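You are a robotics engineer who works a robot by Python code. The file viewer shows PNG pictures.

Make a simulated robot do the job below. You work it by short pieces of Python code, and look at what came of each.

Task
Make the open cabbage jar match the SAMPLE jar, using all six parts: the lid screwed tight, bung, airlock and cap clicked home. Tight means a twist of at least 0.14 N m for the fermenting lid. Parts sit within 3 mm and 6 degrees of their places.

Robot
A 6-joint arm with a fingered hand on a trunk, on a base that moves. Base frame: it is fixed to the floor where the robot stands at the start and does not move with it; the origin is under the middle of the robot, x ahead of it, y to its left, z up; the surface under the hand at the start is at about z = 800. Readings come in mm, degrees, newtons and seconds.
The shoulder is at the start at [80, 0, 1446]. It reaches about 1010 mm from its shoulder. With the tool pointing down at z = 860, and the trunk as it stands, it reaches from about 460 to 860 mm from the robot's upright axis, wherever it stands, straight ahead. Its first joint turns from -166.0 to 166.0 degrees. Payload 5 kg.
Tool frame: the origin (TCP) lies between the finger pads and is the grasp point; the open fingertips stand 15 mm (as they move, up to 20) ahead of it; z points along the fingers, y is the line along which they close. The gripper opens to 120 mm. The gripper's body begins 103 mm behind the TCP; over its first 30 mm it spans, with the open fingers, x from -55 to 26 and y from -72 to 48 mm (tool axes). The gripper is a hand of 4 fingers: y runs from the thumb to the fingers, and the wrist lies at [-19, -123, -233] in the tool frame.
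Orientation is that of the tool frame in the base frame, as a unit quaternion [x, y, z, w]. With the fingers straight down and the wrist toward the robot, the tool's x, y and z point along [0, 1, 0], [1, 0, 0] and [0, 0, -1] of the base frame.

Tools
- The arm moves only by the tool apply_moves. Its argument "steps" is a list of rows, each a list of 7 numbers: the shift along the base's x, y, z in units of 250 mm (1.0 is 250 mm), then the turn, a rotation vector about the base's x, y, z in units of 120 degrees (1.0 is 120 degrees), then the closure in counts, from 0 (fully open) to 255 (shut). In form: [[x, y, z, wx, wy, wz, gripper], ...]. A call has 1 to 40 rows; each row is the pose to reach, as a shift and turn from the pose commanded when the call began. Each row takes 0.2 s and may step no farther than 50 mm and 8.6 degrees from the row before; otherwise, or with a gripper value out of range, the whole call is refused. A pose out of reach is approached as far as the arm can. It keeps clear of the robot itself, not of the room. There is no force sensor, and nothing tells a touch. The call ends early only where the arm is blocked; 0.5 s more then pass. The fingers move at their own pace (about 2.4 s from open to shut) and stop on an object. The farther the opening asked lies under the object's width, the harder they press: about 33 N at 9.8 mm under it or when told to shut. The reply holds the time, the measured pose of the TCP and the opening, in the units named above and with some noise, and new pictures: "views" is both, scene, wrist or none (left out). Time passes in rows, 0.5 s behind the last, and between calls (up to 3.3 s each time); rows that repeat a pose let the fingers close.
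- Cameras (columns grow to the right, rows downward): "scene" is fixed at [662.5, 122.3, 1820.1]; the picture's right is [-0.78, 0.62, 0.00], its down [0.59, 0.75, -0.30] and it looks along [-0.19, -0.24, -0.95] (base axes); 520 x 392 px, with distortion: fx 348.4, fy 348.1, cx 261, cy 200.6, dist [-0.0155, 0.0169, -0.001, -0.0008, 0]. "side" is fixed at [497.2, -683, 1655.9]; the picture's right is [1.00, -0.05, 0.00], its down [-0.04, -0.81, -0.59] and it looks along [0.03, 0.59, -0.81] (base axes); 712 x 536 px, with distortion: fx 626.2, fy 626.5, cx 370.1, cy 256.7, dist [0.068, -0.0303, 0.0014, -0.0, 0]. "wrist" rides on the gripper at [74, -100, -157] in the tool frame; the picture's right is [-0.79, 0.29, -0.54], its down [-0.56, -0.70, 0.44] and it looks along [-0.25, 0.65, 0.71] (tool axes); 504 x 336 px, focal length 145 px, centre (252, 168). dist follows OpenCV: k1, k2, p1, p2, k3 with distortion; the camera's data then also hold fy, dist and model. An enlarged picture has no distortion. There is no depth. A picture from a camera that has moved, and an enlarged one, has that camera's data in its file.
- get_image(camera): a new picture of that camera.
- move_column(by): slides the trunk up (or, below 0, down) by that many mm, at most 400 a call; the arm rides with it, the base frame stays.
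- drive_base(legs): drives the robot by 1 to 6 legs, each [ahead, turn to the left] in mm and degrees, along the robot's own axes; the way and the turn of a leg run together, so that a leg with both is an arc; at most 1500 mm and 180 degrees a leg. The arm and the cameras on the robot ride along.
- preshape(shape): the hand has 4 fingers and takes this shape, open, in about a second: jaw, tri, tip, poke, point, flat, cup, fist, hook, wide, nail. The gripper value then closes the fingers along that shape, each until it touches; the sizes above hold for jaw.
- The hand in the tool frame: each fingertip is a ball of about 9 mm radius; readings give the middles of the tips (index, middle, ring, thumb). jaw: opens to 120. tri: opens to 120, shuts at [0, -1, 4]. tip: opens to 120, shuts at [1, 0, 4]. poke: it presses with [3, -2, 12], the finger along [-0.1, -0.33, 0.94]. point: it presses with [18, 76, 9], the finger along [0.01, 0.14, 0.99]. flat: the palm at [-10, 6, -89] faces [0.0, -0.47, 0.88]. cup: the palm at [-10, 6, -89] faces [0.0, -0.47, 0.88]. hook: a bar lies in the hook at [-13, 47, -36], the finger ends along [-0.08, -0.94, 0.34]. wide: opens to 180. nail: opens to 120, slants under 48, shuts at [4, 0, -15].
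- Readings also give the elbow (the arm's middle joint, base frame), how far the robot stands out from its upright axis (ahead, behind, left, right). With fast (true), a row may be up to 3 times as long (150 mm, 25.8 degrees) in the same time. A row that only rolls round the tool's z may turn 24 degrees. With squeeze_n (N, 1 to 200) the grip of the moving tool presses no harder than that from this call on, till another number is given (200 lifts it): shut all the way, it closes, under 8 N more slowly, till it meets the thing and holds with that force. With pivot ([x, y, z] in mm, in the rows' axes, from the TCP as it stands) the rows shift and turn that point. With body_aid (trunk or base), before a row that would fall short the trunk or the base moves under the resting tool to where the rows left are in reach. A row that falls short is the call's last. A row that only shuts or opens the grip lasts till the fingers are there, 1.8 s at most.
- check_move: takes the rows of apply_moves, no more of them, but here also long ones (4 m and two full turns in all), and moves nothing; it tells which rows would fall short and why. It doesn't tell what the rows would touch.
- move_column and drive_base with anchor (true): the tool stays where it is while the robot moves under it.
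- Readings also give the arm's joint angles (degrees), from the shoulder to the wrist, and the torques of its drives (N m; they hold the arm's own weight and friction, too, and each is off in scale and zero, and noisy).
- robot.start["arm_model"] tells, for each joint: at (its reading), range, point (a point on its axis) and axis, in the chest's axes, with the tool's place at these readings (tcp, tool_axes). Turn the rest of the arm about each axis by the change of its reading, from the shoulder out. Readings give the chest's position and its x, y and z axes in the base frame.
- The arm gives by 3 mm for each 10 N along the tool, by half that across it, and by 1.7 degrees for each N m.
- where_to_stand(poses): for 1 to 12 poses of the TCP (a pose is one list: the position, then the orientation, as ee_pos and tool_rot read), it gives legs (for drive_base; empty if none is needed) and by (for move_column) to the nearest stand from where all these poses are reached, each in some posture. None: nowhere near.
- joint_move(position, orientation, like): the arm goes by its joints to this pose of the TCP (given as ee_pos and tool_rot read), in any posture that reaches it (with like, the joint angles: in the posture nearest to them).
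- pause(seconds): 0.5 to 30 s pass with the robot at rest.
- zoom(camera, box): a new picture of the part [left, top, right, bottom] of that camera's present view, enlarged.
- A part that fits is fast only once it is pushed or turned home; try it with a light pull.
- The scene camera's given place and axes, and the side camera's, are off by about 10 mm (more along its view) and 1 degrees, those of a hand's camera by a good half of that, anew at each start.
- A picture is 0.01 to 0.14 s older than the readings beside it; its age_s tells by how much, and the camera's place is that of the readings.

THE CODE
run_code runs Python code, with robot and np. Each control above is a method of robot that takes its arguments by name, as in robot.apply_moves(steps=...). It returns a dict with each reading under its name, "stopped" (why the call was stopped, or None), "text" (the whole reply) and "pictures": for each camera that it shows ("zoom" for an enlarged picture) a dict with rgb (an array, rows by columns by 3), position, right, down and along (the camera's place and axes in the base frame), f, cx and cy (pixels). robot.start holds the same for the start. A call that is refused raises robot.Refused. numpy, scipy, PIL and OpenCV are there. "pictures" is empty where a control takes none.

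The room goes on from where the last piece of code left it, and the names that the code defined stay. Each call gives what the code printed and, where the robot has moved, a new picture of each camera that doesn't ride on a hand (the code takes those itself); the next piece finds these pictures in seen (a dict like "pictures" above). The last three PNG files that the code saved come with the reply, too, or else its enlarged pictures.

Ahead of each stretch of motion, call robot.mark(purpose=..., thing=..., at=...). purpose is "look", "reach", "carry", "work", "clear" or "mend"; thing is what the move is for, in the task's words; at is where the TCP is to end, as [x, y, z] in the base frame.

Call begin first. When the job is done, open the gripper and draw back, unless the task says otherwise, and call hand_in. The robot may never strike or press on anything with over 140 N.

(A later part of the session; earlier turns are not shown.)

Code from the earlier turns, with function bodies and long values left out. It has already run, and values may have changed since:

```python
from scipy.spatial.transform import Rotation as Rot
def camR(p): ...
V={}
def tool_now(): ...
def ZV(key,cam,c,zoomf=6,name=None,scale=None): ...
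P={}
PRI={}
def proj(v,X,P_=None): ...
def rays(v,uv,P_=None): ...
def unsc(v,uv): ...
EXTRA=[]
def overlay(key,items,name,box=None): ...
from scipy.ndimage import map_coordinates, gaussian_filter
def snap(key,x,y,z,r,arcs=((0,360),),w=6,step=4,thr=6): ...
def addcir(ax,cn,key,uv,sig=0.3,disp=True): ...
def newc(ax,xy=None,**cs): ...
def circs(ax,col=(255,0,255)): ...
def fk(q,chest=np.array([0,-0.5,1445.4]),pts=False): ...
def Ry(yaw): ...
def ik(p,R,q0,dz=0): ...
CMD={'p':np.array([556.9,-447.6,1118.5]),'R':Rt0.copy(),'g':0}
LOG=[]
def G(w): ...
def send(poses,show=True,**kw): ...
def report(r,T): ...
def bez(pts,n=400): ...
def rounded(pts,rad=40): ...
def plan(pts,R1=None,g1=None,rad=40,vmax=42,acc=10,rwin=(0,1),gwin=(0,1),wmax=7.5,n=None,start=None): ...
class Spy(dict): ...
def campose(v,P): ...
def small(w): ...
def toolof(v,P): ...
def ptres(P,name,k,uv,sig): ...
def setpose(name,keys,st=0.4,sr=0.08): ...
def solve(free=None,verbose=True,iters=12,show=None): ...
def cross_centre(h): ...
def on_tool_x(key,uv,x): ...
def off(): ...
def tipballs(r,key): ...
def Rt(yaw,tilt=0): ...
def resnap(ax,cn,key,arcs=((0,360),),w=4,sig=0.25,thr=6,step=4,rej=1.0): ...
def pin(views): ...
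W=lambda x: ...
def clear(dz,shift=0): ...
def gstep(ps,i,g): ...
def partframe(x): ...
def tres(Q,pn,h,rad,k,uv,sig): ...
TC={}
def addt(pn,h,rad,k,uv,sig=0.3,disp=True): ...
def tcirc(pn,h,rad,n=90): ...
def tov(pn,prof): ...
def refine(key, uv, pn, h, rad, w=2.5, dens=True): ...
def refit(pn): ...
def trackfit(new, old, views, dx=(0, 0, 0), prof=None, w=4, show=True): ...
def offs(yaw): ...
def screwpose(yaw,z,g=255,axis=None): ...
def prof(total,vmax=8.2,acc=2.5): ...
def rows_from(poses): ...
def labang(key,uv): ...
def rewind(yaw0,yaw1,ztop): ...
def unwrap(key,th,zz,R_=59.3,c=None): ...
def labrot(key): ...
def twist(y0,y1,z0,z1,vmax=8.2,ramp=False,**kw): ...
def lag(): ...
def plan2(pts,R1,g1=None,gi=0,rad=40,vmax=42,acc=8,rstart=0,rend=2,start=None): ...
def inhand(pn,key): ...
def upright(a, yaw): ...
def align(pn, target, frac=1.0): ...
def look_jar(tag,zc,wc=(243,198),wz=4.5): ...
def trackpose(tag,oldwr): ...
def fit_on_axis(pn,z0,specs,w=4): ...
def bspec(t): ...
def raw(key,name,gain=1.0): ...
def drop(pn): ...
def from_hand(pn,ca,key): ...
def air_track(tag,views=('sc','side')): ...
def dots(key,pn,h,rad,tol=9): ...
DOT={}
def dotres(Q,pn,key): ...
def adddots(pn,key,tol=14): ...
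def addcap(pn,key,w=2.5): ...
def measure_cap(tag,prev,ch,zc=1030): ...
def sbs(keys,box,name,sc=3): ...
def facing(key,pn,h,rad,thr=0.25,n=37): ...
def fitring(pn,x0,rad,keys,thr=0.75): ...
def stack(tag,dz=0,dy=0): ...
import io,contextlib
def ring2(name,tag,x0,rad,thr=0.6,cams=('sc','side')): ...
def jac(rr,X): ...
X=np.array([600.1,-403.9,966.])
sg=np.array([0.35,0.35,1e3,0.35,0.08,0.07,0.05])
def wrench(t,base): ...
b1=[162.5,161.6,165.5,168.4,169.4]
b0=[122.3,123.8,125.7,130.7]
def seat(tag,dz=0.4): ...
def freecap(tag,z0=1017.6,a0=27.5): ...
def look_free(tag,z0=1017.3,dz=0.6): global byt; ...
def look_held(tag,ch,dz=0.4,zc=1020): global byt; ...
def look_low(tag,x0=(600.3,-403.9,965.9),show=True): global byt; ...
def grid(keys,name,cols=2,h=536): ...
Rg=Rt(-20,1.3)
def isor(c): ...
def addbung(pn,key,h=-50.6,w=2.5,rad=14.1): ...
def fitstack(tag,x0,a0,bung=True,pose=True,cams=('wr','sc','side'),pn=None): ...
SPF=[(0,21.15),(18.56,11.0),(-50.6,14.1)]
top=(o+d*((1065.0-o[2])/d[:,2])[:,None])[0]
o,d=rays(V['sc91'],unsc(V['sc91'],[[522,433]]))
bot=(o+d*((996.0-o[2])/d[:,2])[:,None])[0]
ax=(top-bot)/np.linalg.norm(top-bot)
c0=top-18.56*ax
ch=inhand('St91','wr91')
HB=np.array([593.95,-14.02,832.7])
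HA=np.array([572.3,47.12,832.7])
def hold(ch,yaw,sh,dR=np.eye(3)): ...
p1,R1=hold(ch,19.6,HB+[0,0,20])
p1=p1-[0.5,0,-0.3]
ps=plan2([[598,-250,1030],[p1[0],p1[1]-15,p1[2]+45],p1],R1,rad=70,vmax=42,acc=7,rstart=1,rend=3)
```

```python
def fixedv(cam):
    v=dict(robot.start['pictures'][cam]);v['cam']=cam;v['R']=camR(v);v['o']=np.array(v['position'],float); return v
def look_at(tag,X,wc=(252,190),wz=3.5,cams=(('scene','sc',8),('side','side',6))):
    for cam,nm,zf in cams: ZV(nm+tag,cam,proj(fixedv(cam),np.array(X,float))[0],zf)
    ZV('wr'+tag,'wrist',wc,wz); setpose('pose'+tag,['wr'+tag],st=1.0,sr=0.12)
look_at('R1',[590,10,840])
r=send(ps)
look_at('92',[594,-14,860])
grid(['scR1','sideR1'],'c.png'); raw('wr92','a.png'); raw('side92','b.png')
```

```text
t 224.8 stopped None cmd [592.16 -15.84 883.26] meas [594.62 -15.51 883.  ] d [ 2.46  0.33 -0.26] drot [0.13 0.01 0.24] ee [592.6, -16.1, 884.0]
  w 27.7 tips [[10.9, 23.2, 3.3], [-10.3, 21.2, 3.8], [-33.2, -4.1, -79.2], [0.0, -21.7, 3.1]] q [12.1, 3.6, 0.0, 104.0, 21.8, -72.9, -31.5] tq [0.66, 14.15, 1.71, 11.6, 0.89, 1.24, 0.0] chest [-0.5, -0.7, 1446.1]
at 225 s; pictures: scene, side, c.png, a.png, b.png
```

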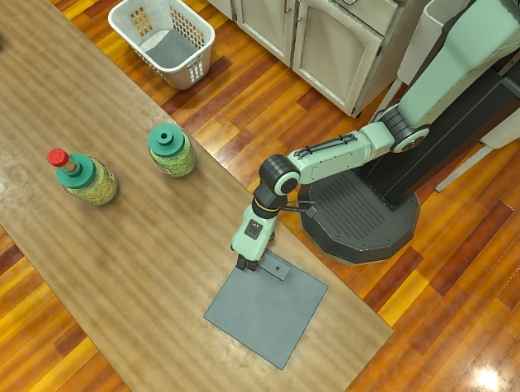

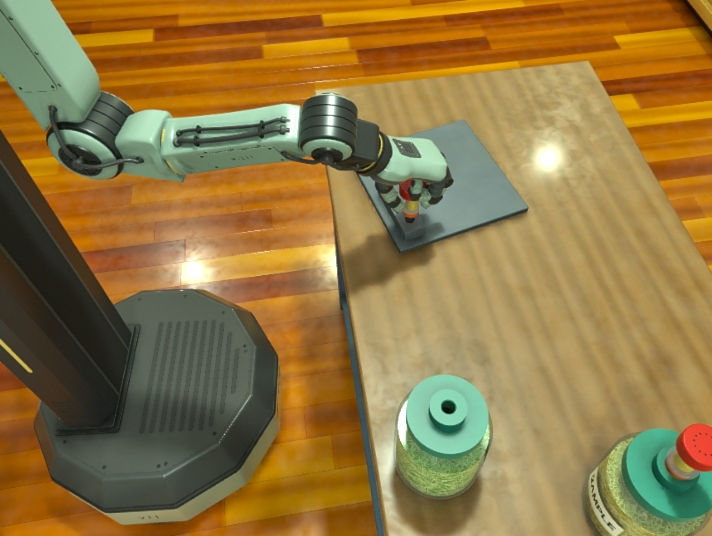

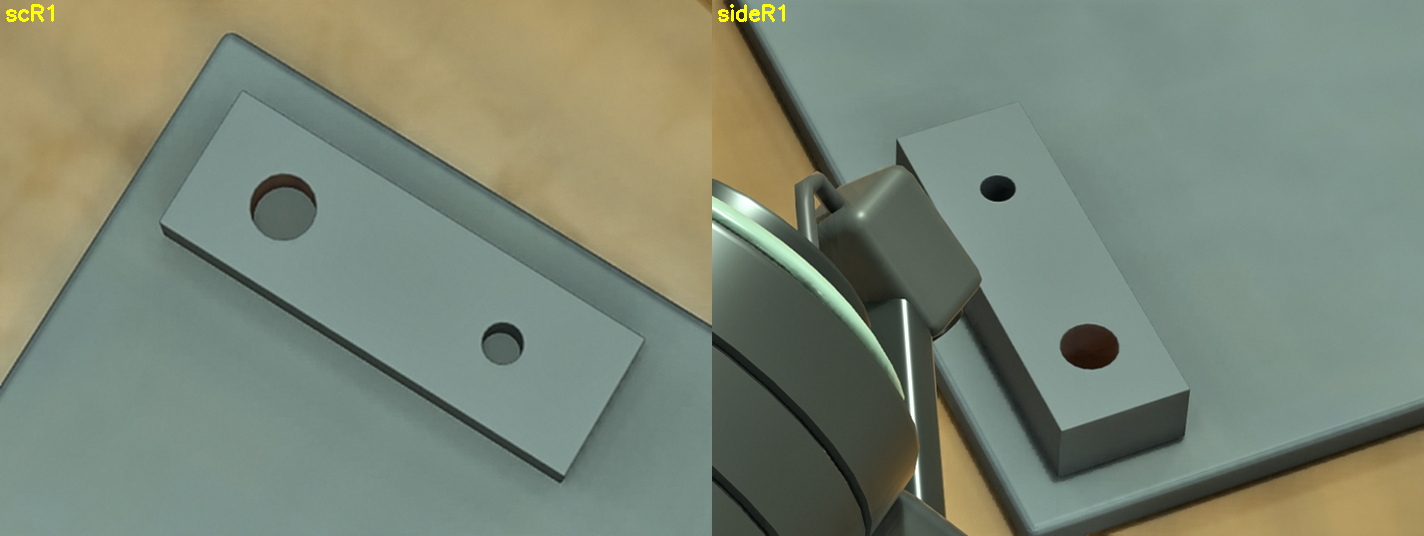

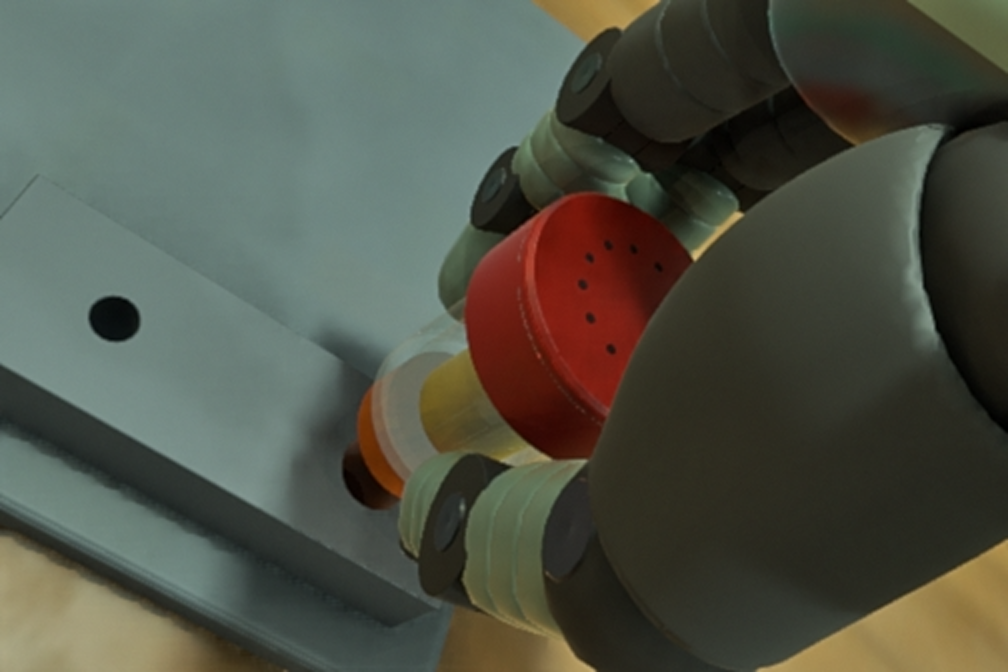

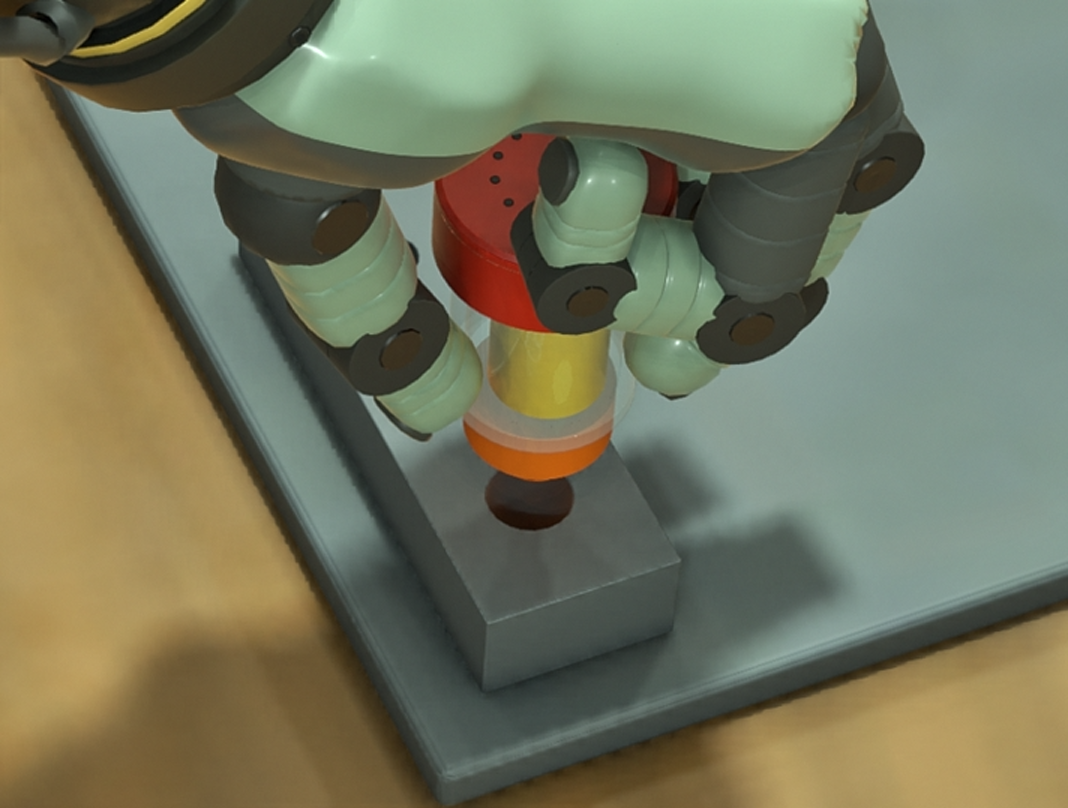

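```python
byt={rr['t']:(c_,rr,T) for c_,rr,T in LOG}
for i in (35,37,44,45,61,63,67,71,72,73,74,82,87,90,94):
    c_,r_,T=LOG[i]; Rm=Rot.from_quat(r_['tool_rot']).as_matrix()
    print(i,r_['t'],'d tool',c_['R'].T@(T[1]-c_['p']),'drot tool',np.degrees(Rot.from_matrix(c_['R'].T@T[0]).as_rotvec()),np.degrees(Rot.from_matrix(c_['R'].T@Rm).as_rotvec()))
print(X,sg,b0,b1)
# rack holes and corners
for pn,H,rad in (('RkB',HB,8.09),('RkA',HA,5.28)):
    P[pn]=np.array([*H,0,0.]); PRI[pn]=(P[pn].copy(),np.array([2,2,2,0.02,0.02]))
    for w in (3,2):
        for k in ('scR1','sideR1'):
            C=facing(k,pn,0,rad,-1.1,37) if k=='sideR1' else facing(k,pn,0,rad,-1.1,37)
            uv=refine(k,C,pn,0,rad,w=w); addt(pn,0,rad,k,uv,0.3,disp=False)
        solve(free={pn},verbose=w==2)
    for k in ('scR1','sideR1'):
        uv=TC[(pn,0,rad,k)][0]; o,d=rays(V[k],uv); Xh=o+d*((P[pn][2]-o[2])/d[:,2])[:,None]; rr_=np.linalg.norm(Xh[:,:2]-P[pn][:2],axis=1); print(pn,k,len(uv),rr_.mean(),rr_.std())
print({k:P[k] for k in ('r1','r2','r3','r4') if k in P})
```

```text
35 104.3 d tool [ 0.2   1.91 -7.42] drot tool [-0.34  0.1  -0.09] [-0.42  0.16 -0.02]
37 109.4 d tool [ 0.59  1.75 -7.7 ] drot tool [ 0.13 -0.01 -0.16] [ 0.16 -0.03 -0.05]
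44 127.7 d tool [-0.93  0.03 -7.53] drot tool [-0.29 -0.1   0.05] [-0.28 -0.04  0.04]
45 129.0 d tool [0.09 0.84 1.64] drot tool [0.21 0.06 0.01] [ 0.13 -0.03  0.04]
61 164.5 d tool [-0.2   1.74 -5.82] drot tool [-0.4   0.04 -0.21] [-0.47 -0.02 -0.12]
63 166.8 d tool [ 0.79  0.29 -8.66] drot tool [-0.59  0.   -0.23] [-0.72 -0.06 -0.06]
67 172.0 d tool [-0.05  0.92 -8.35] drot tool [-0.36 -0.21 -0.19] [-0.6  -0.17 -0.13]
71 178.8 d tool [ 0.55  0.79 -4.67] drot tool [-0.16 -0.07 -0.22] [-0.16  0.03 -0.21]
72 179.5 d tool [-1.06 -1.32 -7.06] drot tool [ 0.26 -0.01 -0.1 ] [ 0.23 -0.12 -0.21]
73 180.3 d tool [  0.92   0.08 -12.6 ] drot tool [ 0.5   0.1  -0.16] [ 0.32 -0.06 -0.05]
74 181.7 d tool [-1.64  0.29  0.69] drot tool [-0.13 -0.06 -0.19] [-0.16  0.03 -0.05]
82 192.1 d tool [ 0.8   1.01 -5.6 ] drot tool [-0.55 -0.08 -0.2 ] [-0.65 -0.09 -0.04]
87 200.1 d tool [  1.32  -0.25 -14.1 ] drot tool [ 0.25 -0.11 -0.17] [ 0.07 -0.09 -0.05]
90 207.3 d tool [ 1.31  0.2  -6.18] drot tool [-0.14  0.07 -0.16] [-0.35 -0.04 -0.05]
94 214.7 d tool [-0.1   0.3  -6.28] drot tool [ 0.23  0.17 -0.14] [ 0.19  0.13 -0.05]
[ 600.1 -403.9  966. ] [   0.35    0.35 1000.      0.35    0.08    0.07    0.05] [122.3, 123.8, 125.7, 130.7] [162.5, 161.6, 165.5, 168.4, 169.4]
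cost 6.6 its 3 worst [(3.1, ('ex', 728)), (1.9, ('ex', 729)), (0.3, ('pri', 'RkB'))]
cost 6.2 its 2 worst [(2.9, ('ex', 728)), (1.9, ('ex', 729)), (0.4, ('pri', 'RkB'))]
RkB [594.29 -14.02 833.4    0.    -0.  ] +- [0.13 0.14 0.27 0.02 0.02]
RkB scR1 87 8.41980947035541 0.13979958288554006
RkB sideR1 108 8.358637059946956 0.026255031676792013
cost 1.3 its 3 worst [(1.3, ('ex', 731)), (0.9, ('ex', 730)), (0.3, ('pri', 'RkA'))]
cost 1.3 its 2 worst [(1.3, ('ex', 731)), (0.9, ('ex', 730)), (0.3, ('pri', 'RkA'))]
RkA [572.61  47.16 833.29  -0.     0.  ] +- [0.13 0.16 0.28 0.02 0.02]
RkA scR1 108 5.30119480991879 0.11423943173628483
RkA sideR1 108 5.1563231328881605 0.1258422574655606
{'r1': array([543.88,  68.28, 832.63]), 'r2': array([580.74,  82.62, 832.6 ]), 'r3': array([620.96, -30.47, 832.62]), 'r4': array([583.71, -43.8 , 832.63])}
at 225 s; pictures: none, as the robot has not moved
```

```python
for k in list(TC):
    if k[0]=='RkB': TC[('RkB',0,8.36,k[3])]=None
for k in [k for k in TC if TC[k] is None]: del TC[k]
drop('RkB')
for w in (3,2):
    for k in ('scR1','sideR1'): addt('RkB',0,8.36,k,refine(k,facing(k,'RkB',0,8.36,-1.1,37),'RkB',0,8.36,w=w),0.3,disp=False)
    solve(free={'RkB'},verbose=w==2)
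def rectc(x):
    c,s=np.cos(np.radians(x[3])),np.sin(np.radians(x[3])); u=np.array([c,s,0]); v=np.array([-s,c,0])
    return [x[:3]+a*x[4]/2*u+b*x[5]/2*v for a,b in ((-1,1),(1,1),(1,-1),(-1,-1))]
LN={}
def lres(Q,pn,i,key):
    C=rectc(Q[pn]); a,b=proj(V[key],np.array([C[i],C[(i+1)%4]]),Q); t=(b-a)/np.linalg.norm(b-a); uv=LN[(pn,i,key)]
    return ((uv-a)@np.array([t[1],-t[0]]))/0.5/np.sqrt(max(len(uv)/4,1))
def addline(pn,i,key,w=3,rng=(0.05,0.95),thr=4):
    v=V[key]; im=gaussian_filter(np.asarray(v['rgb']).astype(float),(0.7,0.7,0)); C=rectc(P[pn]); A,B=C[i],C[(i+1)%4]
    U=proj(v,A+np.linspace(*rng,30)[:,None]*(B-A)); t=(U[-1]-U[0])/np.linalg.norm(U[-1]-U[0]); n=np.array([t[1],-t[0]]); out=[]; offs_=[]
    for q in U:
        if q.min()<8 or q[0]>im.shape[1]-8 or q[1]>im.shape[0]-8: continue
        s_=np.arange(-w,w+.01,.25); pr=0
        for dt in (-2,0,2):
            pts=q+s_[:,None]*n+dt*t; pr=pr+np.stack([map_coordinates(im[:,:,ch],[pts[:,1],pts[:,0]],order=1) for ch in range(3)],1)/3
        gr=np.linalg.norm(np.gradient(pr,0.25,axis=0),axis=1); j=np.argmax(gr)
        if gr[j]<thr or j<2 or j>len(gr)-3: continue
        lo=max(j-4,0);hi=min(j+5,len(gr)); ww=np.maximum(gr[lo:hi]-0.6*gr[j],0); o_=s_[lo:hi]@ww/ww.sum(); out.append(q+n*o_); offs_.append(o_)
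    if len(out)<4: return 0
    out=np.array(out); s=out@t; o_=np.array(offs_); keep=np.abs(o_-np.median(o_))<2
    for it in range(2):
        if keep.sum()<4: return 0
        co=np.polyfit(s[keep],o_[keep],1); keep=np.abs(o_-np.polyval(co,s))<0.6
    if keep.sum()<4: return 0
    if (pn,i,key) not in LN: EXTRA.append(lambda Q,a=(pn,i,key): lres(Q,*a))
    LN[(pn,i,key)]=out[keep]; return int(keep.sum())
P['Rk']=np.array([582.3,19.15,832.7,19.6,39.5,119.5]); PRI['Rk']=(P['Rk'].copy(),np.array([3,3,3,2,3,3.]))
for w in (4,2.5):
    print([addline('Rk',i,k,w) for k in ('scR1','sideR1') for i in range(4)]); solve(free={'Rk'},verbose=w<3)
def trackrack(tag,lines=((3,(0.15,0.95)),(1,(0.03,0.5)),(0,(0.3,0.95)))):
    k='wr'+tag
    for w in (9,5,2.5):
        uv=refine(k,facing(k,'RkA',0,5.28,-1.1,25),'RkA',0,5.28,w=w)
        if len(uv)>=3: addt('RkA',0,5.28,k,uv,0.3,disp=False)
        n=[addline('Rk',i,k,w,rng) for i,rng in lines] if w<9 else 0
        with contextlib.redirect_stdout(io.StringIO()): solve(free={'pose'+tag},verbose=False)
    return len(uv),n
print(trackrack('92'),P['pose92'])
from_hand_=lambda ca,key:(lambda R,t:(lambda c,a:np.array([*c,np.degrees(-a[1]),np.degrees(a[0])]))(R@ca[0]+t,R@ca[1]))(*toolof(V[key],P))
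fitstack('92',from_hand_(ch,'wr92'),25.5+39.6,cams=('wr','side'))
def rackov(): 
    C=rectc(P['Rk']); return [('pts',C[i]+np.linspace(0,1,40)[:,None]*(C[(i+1)%4]-C[i])) for i in range(4)]+tov('RkA',[(0,5.28)])+tov('RkB',[(0,8.36)])
for k,n in (('wr92','a.png'),('side92','b.png')): overlay(k,tov('St92',SPF+[(-58.1,7.64)])+rackov(),n)
```

```text
cost 1.1 its 2 worst [(1.2, ('ex', 732)), (0.7, ('ex', 733)), (0.4, ('pri', 'RkB')), (0.0, ('ex', 729)), (0.0, ('ex', 728))]
cost 1.1 its 1 worst [(1.2, ('ex', 732)), (0.7, ('ex', 733)), (0.4, ('pri', 'RkB')), (0.0, ('ex', 729)), (0.0, ('ex', 728))]
RkB [594.41 -13.99 833.31  -0.     0.  ] +- [0.13 0.15 0.28 0.02 0.02]
[30, 30, 30, 30, 30, 30, 30, 23]
cost 7.3 its 3 worst [(1.6, ('ex', 738)), (1.6, ('ex', 737)), (1.6, ('ex', 739)), (1.5, ('ex', 735)), (1.5, ('ex', 741)), (1.4, ('ex', 734))]
[30, 30, 30, 30, 30, 30, 30, 23]
cost 7.0 its 1 worst [(1.6, ('ex', 738)), (1.6, ('ex', 737)), (1.5, ('ex', 735)), (1.5, ('ex', 739)), (1.4, ('ex', 741)), (1.3, ('ex', 734))]
Rk [582.67  18.89 833.01  19.63  39.42 119.19] +- [0.04 0.05 0.09 0.07 0.08 0.09]
(72, [25, 29, 7]) [-0.23  0.69  0.42  0.    0.01  0.06]
cost 6.5 its 1 worst [(2.0, ('ex', 742)), (1.8, ('ex', 748)), (1.2, ('ex', 751)), (1.0, ('pri', 'pose92')), (0.9, ('ex', 743)), (0.8, ('ex', 744))]
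St92 [594.64 -13.54 904.19   1.35  -0.29] +- [0.07 0.23 0.26 0.15 0.13]
St92.a [65.22] +- [0.37]
dots {'wr': 4, 'side': 3} bung pts {'wr': 39, 'side': 63} in hand [  1.38   2.06 -20.71] [-0.32  3.07] shoulder [594.89 -12.35 853.61] tool-cmd [2.2  1.06 0.11]
at 225 s; pictures: a.png, b.png
```

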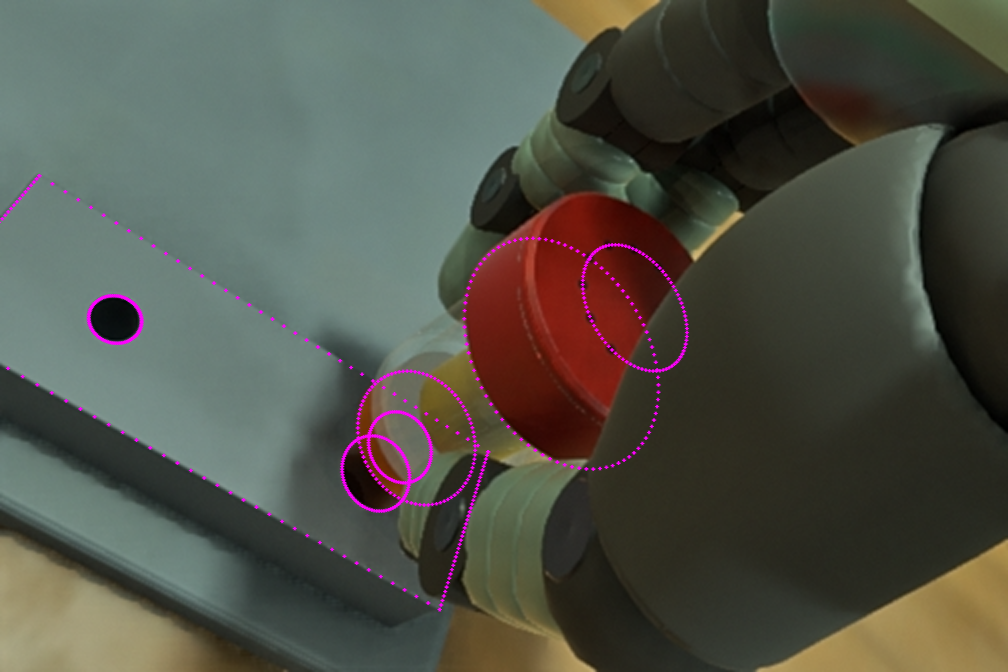

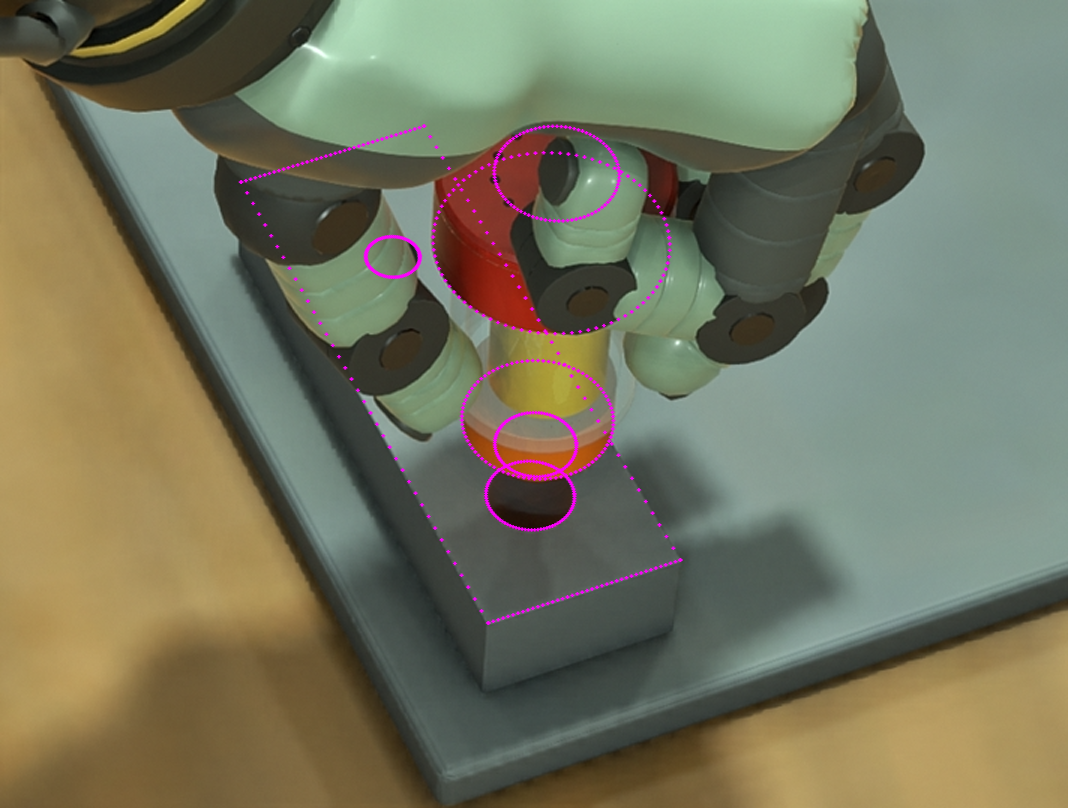

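```python
HB=np.array([594.4,-14.0,833.1]); HA=np.array([572.6,47.16,833.1])
def shoulder(pn):
    Rp,cc=partframe(P[pn]); return cc+Rp@np.array([0,0,-50.6])
def goto(pn,tag,sh,tilt=(0,0),frac=1.0):
    x=P[pn]; dR=Rot.from_rotvec(np.radians([(tilt[0]-x[3])*frac,(tilt[1]-x[4])*frac,0])).as_matrix()
    t=toolof(V['wr'+tag],P)[1]; s=shoulder(pn)
    return CMD['p']+(np.array(sh)-s)+(dR-np.eye(3))@(t-s),dR@CMD['R']
def look_rack(tag,ch,a0=65.2,show=True,base=None,bung=True):
    global byt,X
    look_at(tag,[594,-14,860]); 
    n=trackrack(tag); pn=fitstack(tag,from_hand_(ch,'wr'+tag),a0,cams=('wr','side'),bung=bung)
    Ry_=Ry(19.6); s=shoulder(pn)-HB; Rp,cc=partframe(P[pn])
    print('rack pts',n,'shoulder-hole (tool x,y, up)',np.array([1,1,-1])*(Ry_.T@s),'lean (tool x,y)',np.degrees(np.arcsin((Ry_.T@Rp[:,2])[:2])))
    byt={rr['t']:(c_,rr,T) for c_,rr,T in LOG}
    if base: 
        X=HB.copy(); w=wrench(LOG[-1][1]['t'],base)[0]; print('load (tool x,y, up)',np.array([1,1,-1])*(Ry_.T@w[:3]),w[3:])
    if show:
        for k,nm in (('wr'+tag,'a.png'),('side'+tag,'b.png')): overlay(k,tov(pn,[(0,21.15),(-50.6,14.1)])+rackov(),nm)
    return inhand(pn,'wr'+tag)
ch=inhand('St92','wr92')
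p1,R1=goto('St92','92',HB+[0,0,9.8],frac=0.8)
robot.mark(purpose='mend',thing='bung',at=[float(x) for x in p1-[0,0,8]])
r=send(plan([p1+[0,0,4],p1],R1,rad=3,acc=3,vmax=6),squeeze_n=40)
ch=look_rack('93',ch,base=[224.8])
```

```text
t 226.0 stopped None cmd [591.79 -16.93 872.6 ] meas [593.76 -17.07 872.63] d [ 1.97 -0.14  0.03] drot [ 0.23 -0.07  0.25] ee [594.3, -16.2, 874.7]
  w 27.8 tips [[12.0, 22.6, 4.8], [-10.3, 21.2, 3.8], [-32.8, -5.0, -78.5], [0.8, -22.7, 3.4]] q [11.7, 3.3, 0.0, 102.7, 20.9, -71.3, -32.0] tq [0.35, 13.92, 1.95, 11.33, 0.8, 1.17, -0.01] chest [-0.4, -0.8, 1446.1]
cost 6.5 its 1 worst [(1.8, ('ex', 758)), (1.8, ('ex', 752)), (1.2, ('pri', 'pose93')), (1.2, ('ex', 753)), (1.1, ('ex', 761)), (0.9, ('ex', 759))]
St93 [594.21 -14.01 893.03  -0.14  -0.61] +- [0.07 0.21 0.25 0.15 0.13]
St93.a [64.76] +- [0.37]
dots {'wr': 4, 'side': 3} bung pts {'wr': 36, 'side': 63} in hand [  1.86   2.02 -20.62] [0.33 2.84] shoulder [594.75 -14.13 842.44] tool-cmd [ 2.29  0.9  -0.26]
rack pts (72, [26, 29, 10]) shoulder-hole (tool x,y, up) [-0.24  0.29  9.34] lean (tool x,y) [ 0.33 -0.53]
load (tool x,y, up) [ 0.19  0.43 -0.69] [-0.1   0.08 -0.02]
at 226 s; pictures: scene, side, a.png, b.png
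```

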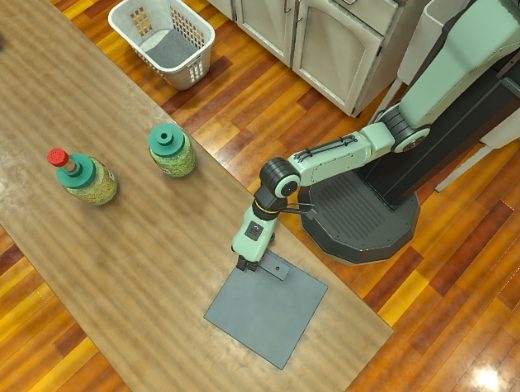

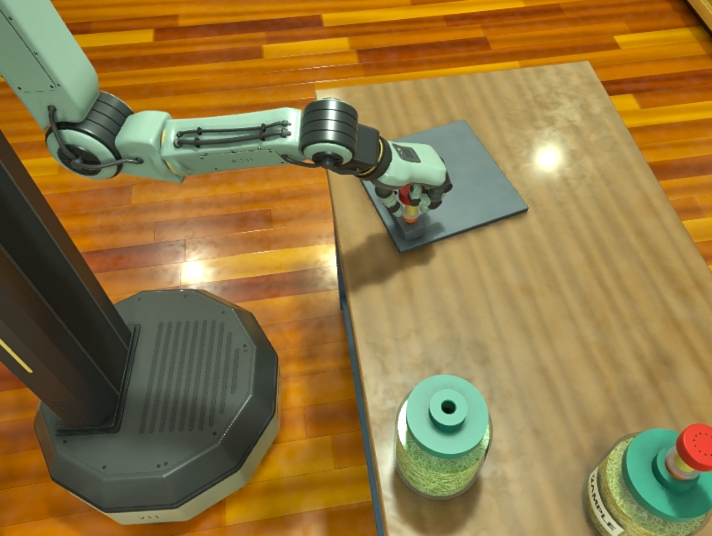

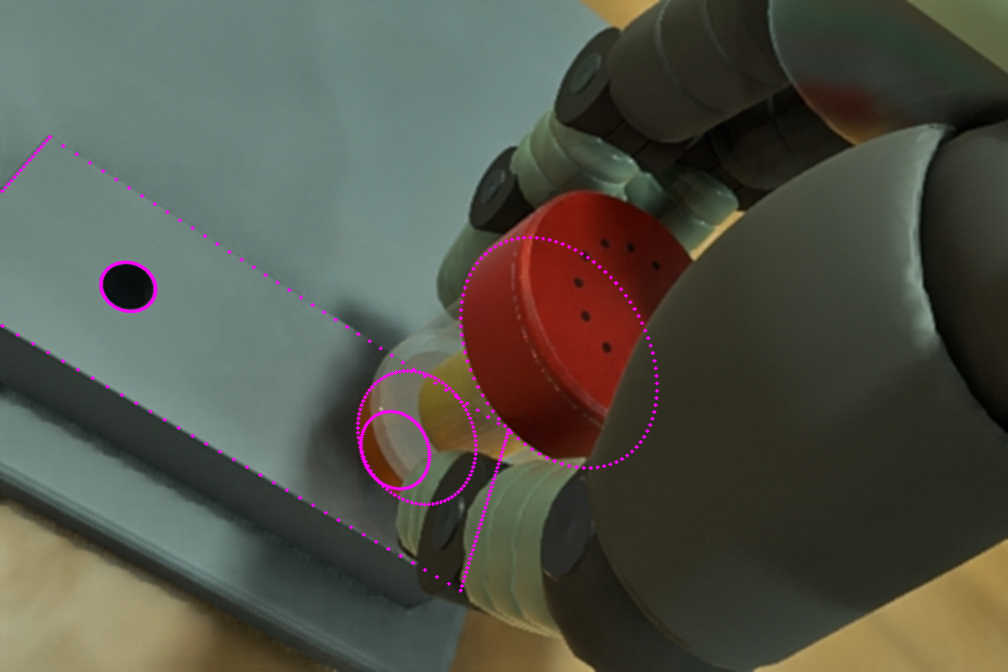

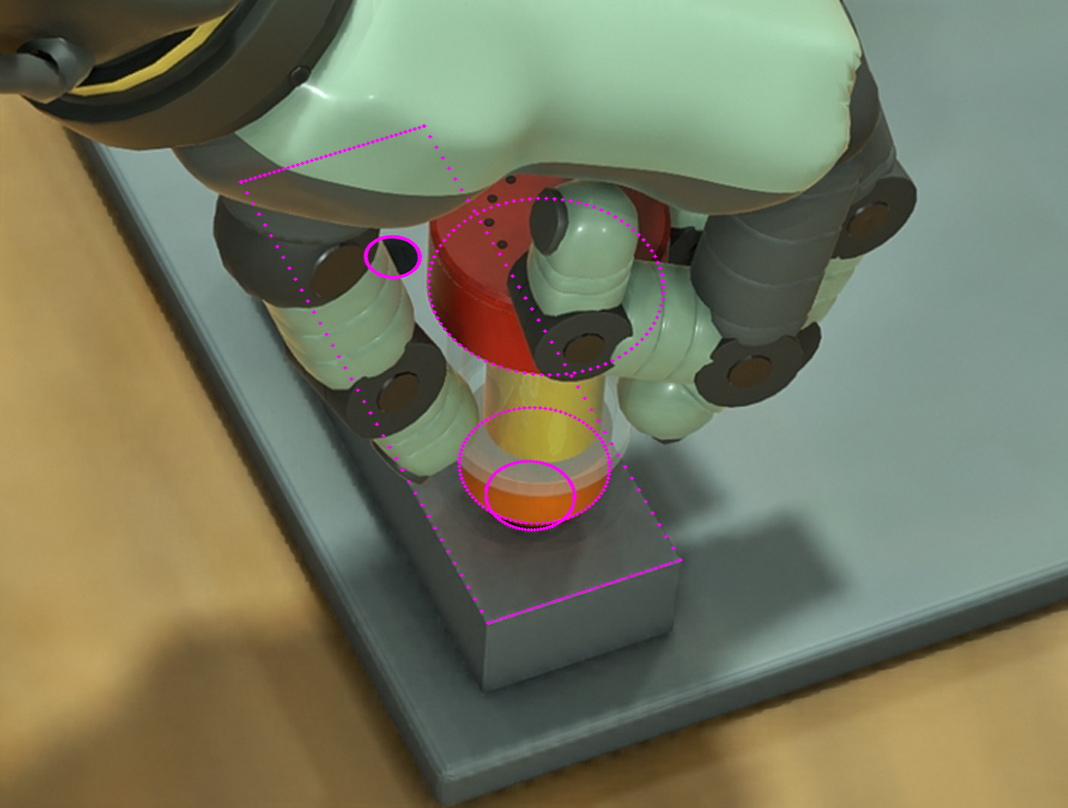

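```python
EX=Ry(19.6)[:,0]; EY=Ry(19.6)[:,1]; EZ=np.array([0,0,1.])
R0=CMD['R'].copy(); pI=CMD['p']+0.25*EX-0.35*EY-8.4*EZ; p=CMD['p'].copy()
ps=[(p+(pI-p)*np.array([min(1,2*u),min(1,2*u),u]),R0,255) for u in (0.25,0.6,0.9,1.0)]+[(pI-d*EY,R0,255) for d in (0.5,2.5,4.5)]
r=send(ps)
ch=look_rack('94',ch,base=[224.8,226.0])
```

```text
t 227.7 stopped None cmd [587.14 -18.32 864.2 ] meas [588.35 -18.36 863.42] d [ 1.21 -0.04 -0.78] drot [ 0.26 -0.08  0.22] ee [588.2, -18.2, 863.6]
  w 27.7 tips [[12.0, 22.6, 4.8], [-10.3, 21.2, 3.8], [-32.8, -5.0, -78.5], [0.8, -22.7, 3.4]] q [12.1, 2.5, 0.0, 102.2, 21.3, -70.2, -32.9] tq [1.02, 12.91, 1.37, 10.89, 0.69, 0.88, -0.01] chest [-0.5, -0.6, 1446.1]
cost 104.4 its 1 worst [(10.0, ('pri', 'pose94')), (6.6, ('ex', 763)), (4.3, ('ex', 767)), (4.0, ('ex', 766)), (3.3, ('ex', 764)), (2.6, ('ex', 770))]
St94 [589.48 -14.99 884.23   1.11  -0.64] +- [0.09 0.24 0.27 0.36 0.21]
St94.a [63.22] +- [0.39]
dots {'wr': 4, 'side': 3} bung pts {'wr': 0, 'side': 15} in hand [  2.61  -0.05 -22.3 ] [-0.2   3.22] shoulder [590.04 -14.01 833.64] tool-cmd [ 4.71  1.66 -2.23]
rack pts (72, [20, 28, 17]) shoulder-hole (tool x,y, up) [ 1.45 -4.11  0.54] lean (tool x,y) [-0.83 -0.98]
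load (tool x,y, up) [-0.18 -1.51 -0.82] [ 0.12 -0.1   0.01]
at 228 s; pictures: scene, side, a.png, b.png
```

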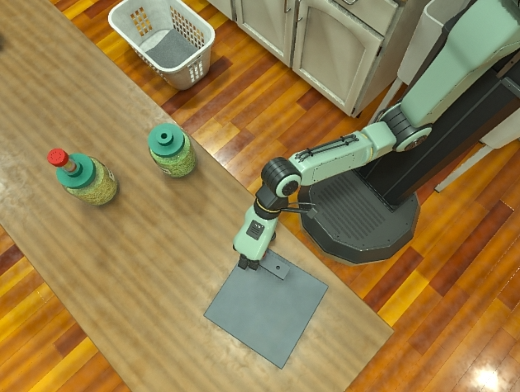

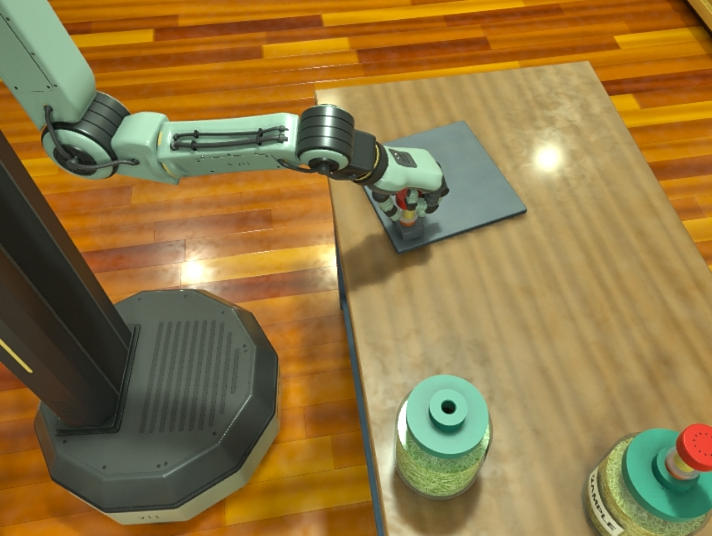

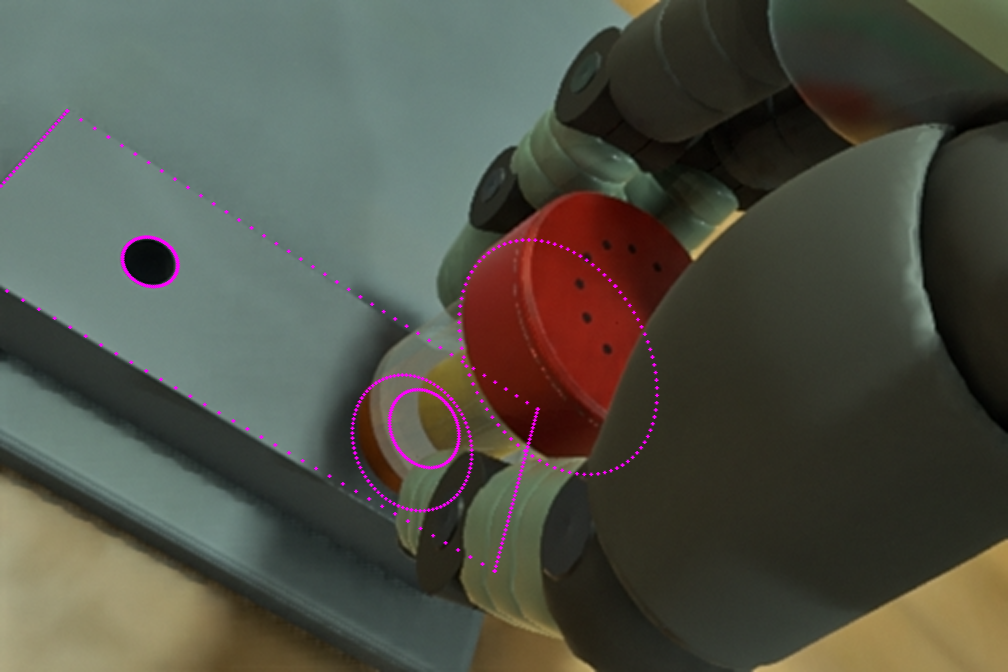

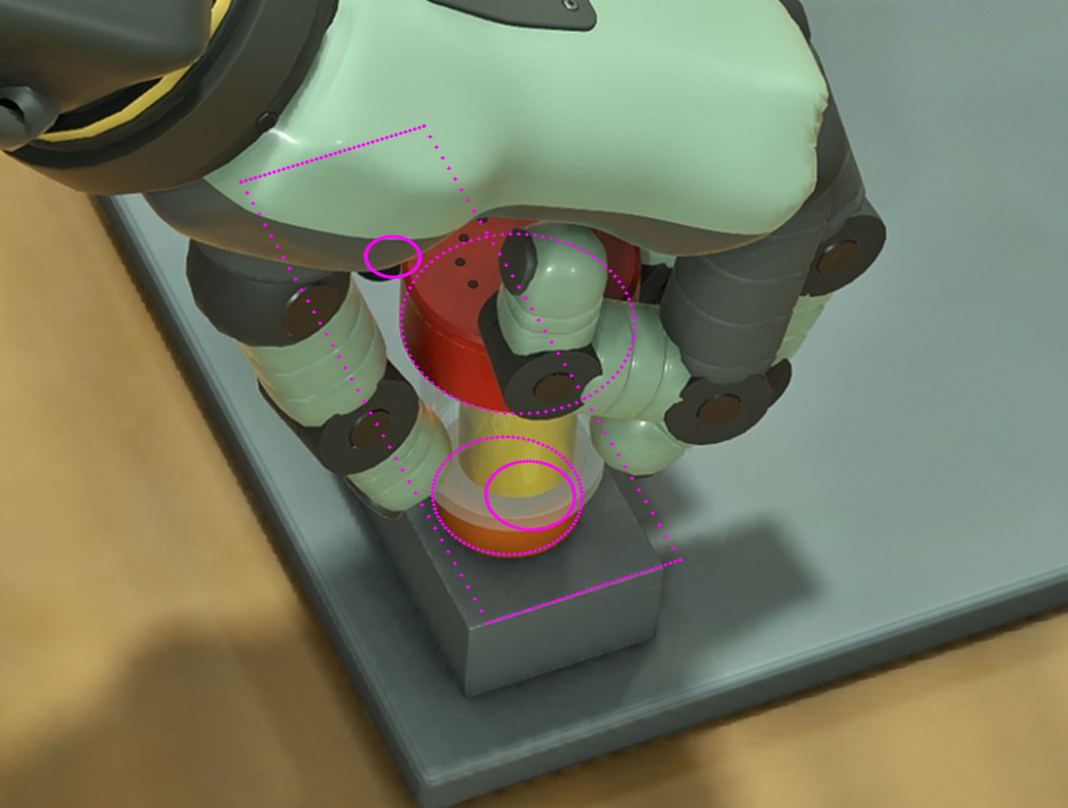

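```python
RK0=P['Rk'].copy()
def torack(x,Xw):
    c,s=np.cos(np.radians(x[3])),np.sin(np.radians(x[3])); d=np.array(Xw)-x[:3]; return np.array([c*d[0]+s*d[1],-s*d[0]+c*d[1],d[2]])
def fromrack(x,l):
    c,s=np.cos(np.radians(x[3])),np.sin(np.radians(x[3])); return x[:3]+np.array([c*l[0]-s*l[1],s*l[0]+c*l[1],l[2]])
lB=torack(RK0,HB); lA=torack(RK0,HA); print(lB,lA)
TC[('RkA',0,5.28,'wr94')]=(np.zeros((0,2)),0.3)
for k in [k for k in LN if k[2]=='wr94']: LN[k]=np.zeros((0,2))
P['pose94']=np.zeros(6)
def fitrack(tag,x0,wl=((3,(0.15,0.95)),(1,(0.03,0.5)),(0,(0.3,0.95))),sl=((2,(0.05,0.95)),(1,(0.8,0.98)),(3,(0.02,0.2))),ws=(8,4,2.5)):
    pn='Rk'+tag; P[pn]=np.array(x0,float); PRI[pn]=(np.r_[x0[:2],RK0[2],x0[3],RK0[4:]],np.array([5,5,0.02,3,0.02,0.02]))
    hn='RkA'+tag; P[hn]=np.array([*fromrack(P[pn],lA),0,0.]); PRI[hn]=(P[hn].copy(),np.array([9,9,9,0.02,0.02]))
    EXTRA.append(lambda Q,pn=pn,hn=hn:(Q[hn][:3]-fromrack(Q[pn],lA))/0.05)
    for w in ws:
        n1=[addline(pn,i,'side'+tag,w,rng) for i,rng in sl]
        uv=refine('wr'+tag,facing('wr'+tag,hn,0,5.28,-1.1,25),hn,0,5.28,w=w)
        if len(uv)>=3: addt(hn,0,5.28,'wr'+tag,uv,0.3,disp=False)
        n2=[addline(pn,i,'wr'+tag,w,rng) for i,rng in wl] if w<8 else 0
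        with contextlib.redirect_stdout(io.StringIO()): solve(free={pn,hn,'pose'+tag},verbose=False)
    print('rack moved',(P[pn]-RK0)[:4],'hole moved',fromrack(P[pn],lB)-fromrack(RK0,lB),n1,len(uv),n2,'pose',P['pose'+tag]); return pn
def rackov(pn):
    C=rectc(P[pn]); return [('pts',C[i]+np.linspace(0,1,40)[:,None]*(C[(i+1)%4]-C[i])) for i in range(4)]+[('cir',(*fromrack(P[pn],lA),5.28))]
def isor(c): return c[0]>1.35*c[1]+5 and c[1]>1.5*c[2] and c[0]>40 and c[1]>14
def look_rack(tag,ch,rk,a0=65.2,show=True,base=None,bung=True,new=True,x0=None):
    global byt,X,HB,HA
    if new: look_at(tag,[594,-14,860])
    rk=fitrack(tag,rk); HB=fromrack(P[rk],lB); HA=fromrack(P[rk],lA)
    pn=fitstack(tag,from_hand_(ch,'wr'+tag) if x0 is None else x0,a0,cams=('wr','side'),bung=bung)
    Ry_=Ry(19.6); s=shoulder(pn)-HB; Rp,cc=partframe(P[pn])
    print('shoulder-hole (tool x,y, up)',np.array([1,1,-1])*(Ry_.T@s),'lean (tool x,y)',np.degrees(np.arcsin((Ry_.T@Rp[:,2])[:2])))
    byt={rr['t']:(c_,rr,T) for c_,rr,T in LOG}
    if base: 
        X=HB.copy(); w=wrench(LOG[-1][1]['t'],base)[0]; print('load (tool x,y, up)',np.array([1,1,-1])*(Ry_.T@w[:3]),Ry_.T@w[3:])
    if show:
        for k,nm in (('wr'+tag,'a.png'),('side'+tag,'b.png')): overlay(k,tov(pn,[(0,21.15),(-50.6,14.1)])+rackov(rk),nm)
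    return inhand(pn,'wr'+tag),P[rk].copy()
x0=RK0.copy(); x0[:2]-=2.6*EY[:2]; x0[3]-=0.9
ch=inhand('St93','wr93')
ch,rk=look_rack('94',ch,x0,base=[224.8,226.0],new=False)
```

```text
[ -0.   -34.92   0.09] [ 0.01 30.01  0.09]
rack moved [-2.64 -1.11 -0.   -0.97] hole moved [-3.2  -1.31 -0.  ] [19, 25, 30] 72 [22, 29, 17] pose [ 1.59  1.25 -0.19 -0.04 -0.06 -0.15]
cost 8.3 its 1 worst [(2.3, ('pri', 'pose94')), (1.9, ('ex', 770)), (1.7, ('ex', 775)), (1.4, ('ex', 776)), (1.0, ('ex', 779)), (0.9, ('ex', 769))]
St94 [589.4  -15.72 884.95   0.54  -1.01] +- [0.07 0.21 0.25 0.15 0.13]
St94.a [64.42] +- [0.37]
dots {'wr': 4, 'side': 3} bung pts {'wr': 35, 'side': 61} in hand [  1.82   1.89 -20.81] [-0.04  2.31] shoulder [590.29 -15.24 834.36] tool-cmd [ 2.26  0.73 -0.13]
shoulder-hole (tool x,y, up) [ 0.37 -0.84  1.26] lean (tool x,y) [-0.17 -1.13]
load (tool x,y, up) [-0.19 -1.52 -0.82] [-0.13  0.08 -0.01]
at 228 s; pictures: a.png, b.png
```

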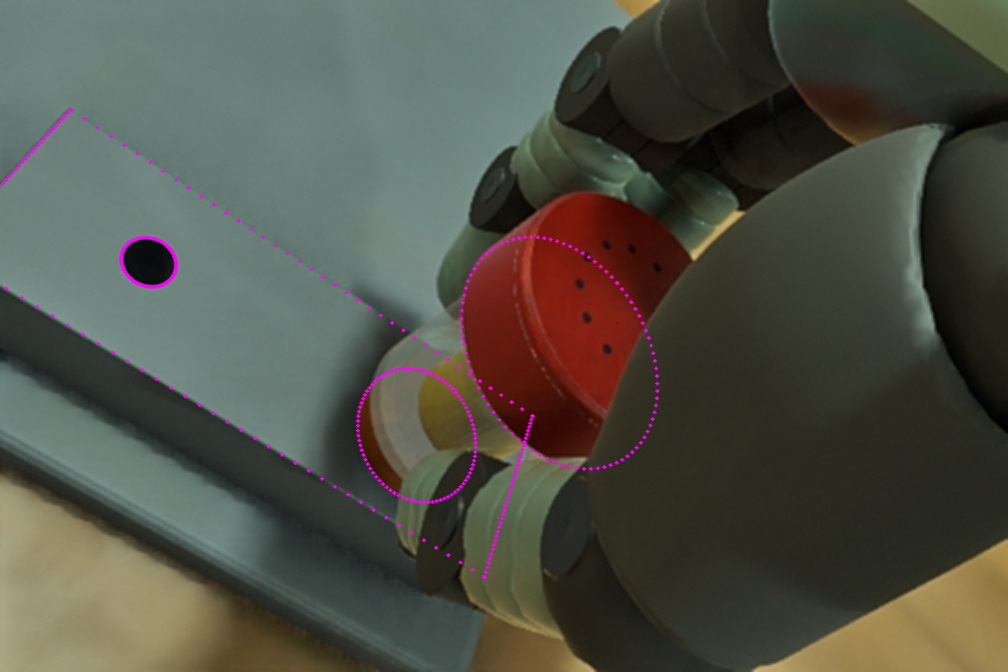

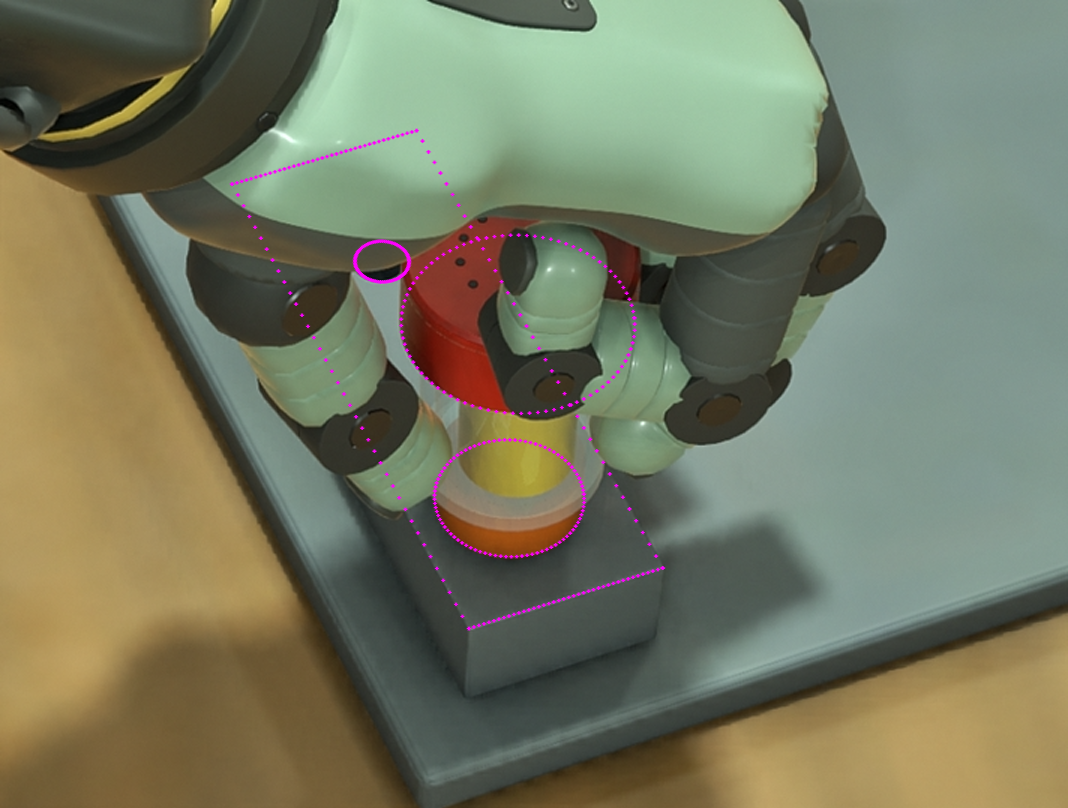

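```python
pB,RB=CMD['p'].copy(),CMD['R'].copy(); sB=shoulder('St94')-np.array([2.26,0.73,-0.13])-[0,0,1.2]
def lean(deg,down,side,p0=None,R0=None):
    dR=Rot.from_rotvec(np.radians(deg)*np.cross(EZ,EY)).as_matrix()
    return (sB+dR@(pB-[0,0,1.2]-sB)-down*EZ+side*EY,dR@RB,255)
ps=[lean(0,0,0.5),lean(0,4,0.8),lean(1,9,0.8),lean(3,13,1.0),lean(6,13,1.6),lean(8.5,13,2.4),lean(10,13,2.8),lean(10,13,2.8)]
for q in ps: print(q[0])
robot.mark(purpose='mend',thing='airlock',at=[float(x) for x in ps[-1][0]])
r=send(ps)
chT=(ch[0]+[0,-2.0,-1],Rot.from_rotvec(np.radians([-4.5,0,0])).as_matrix()@ch[1])
look_at('95',[594,-14,860]); raw('wr95','a.png'); raw('side95','b.png')
byt={rr['t']:(c_,rr,T) for c_,rr,T in LOG}; X=HB.copy(); w=wrench(LOG[-1][1]['t'],[224.8,226.0])[0]; print('load',np.array([1,1,-1])*(Ry(19.6).T@w[:3]),Ry(19.6).T@w[3:])
```

```text
[587.61 -18.15 863.  ]
[587.89 -18.05 859.  ]
[588.38 -17.88 854.02]
[589.55 -17.46 850.04]
[591.58 -16.74 850.01]
[593.55 -16.04 849.91]
[594.66 -15.64 849.83]
[594.66 -15.64 849.83]
t 229.6 stopped None cmd [594.66 -15.64 849.83] meas [596.18 -16.16 862.38] d [ 1.52 -0.52 12.55] drot [-0.   -0.86  0.01] ee [594.4, -16.1, 861.2]
  w 26.3 tips [[12.9, 19.0, 3.1], [-10.2, 18.2, 1.6], [-32.8, -5.0, -78.5], [1.0, -25.0, 2.9]] q [8.6, 8.6, 0.0, 97.3, 14.0, -78.4, -27.8] tq [-0.63, 7.16, 1.37, 2.14, -0.63, 0.34, -0.25] chest [-3.6, -0.4, 1446.4]
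load [ -1.37   6.81 -21.47] [ 1.21 -0.07 -0.02]
at 230 s; pictures: scene, side, a.png, b.png
```

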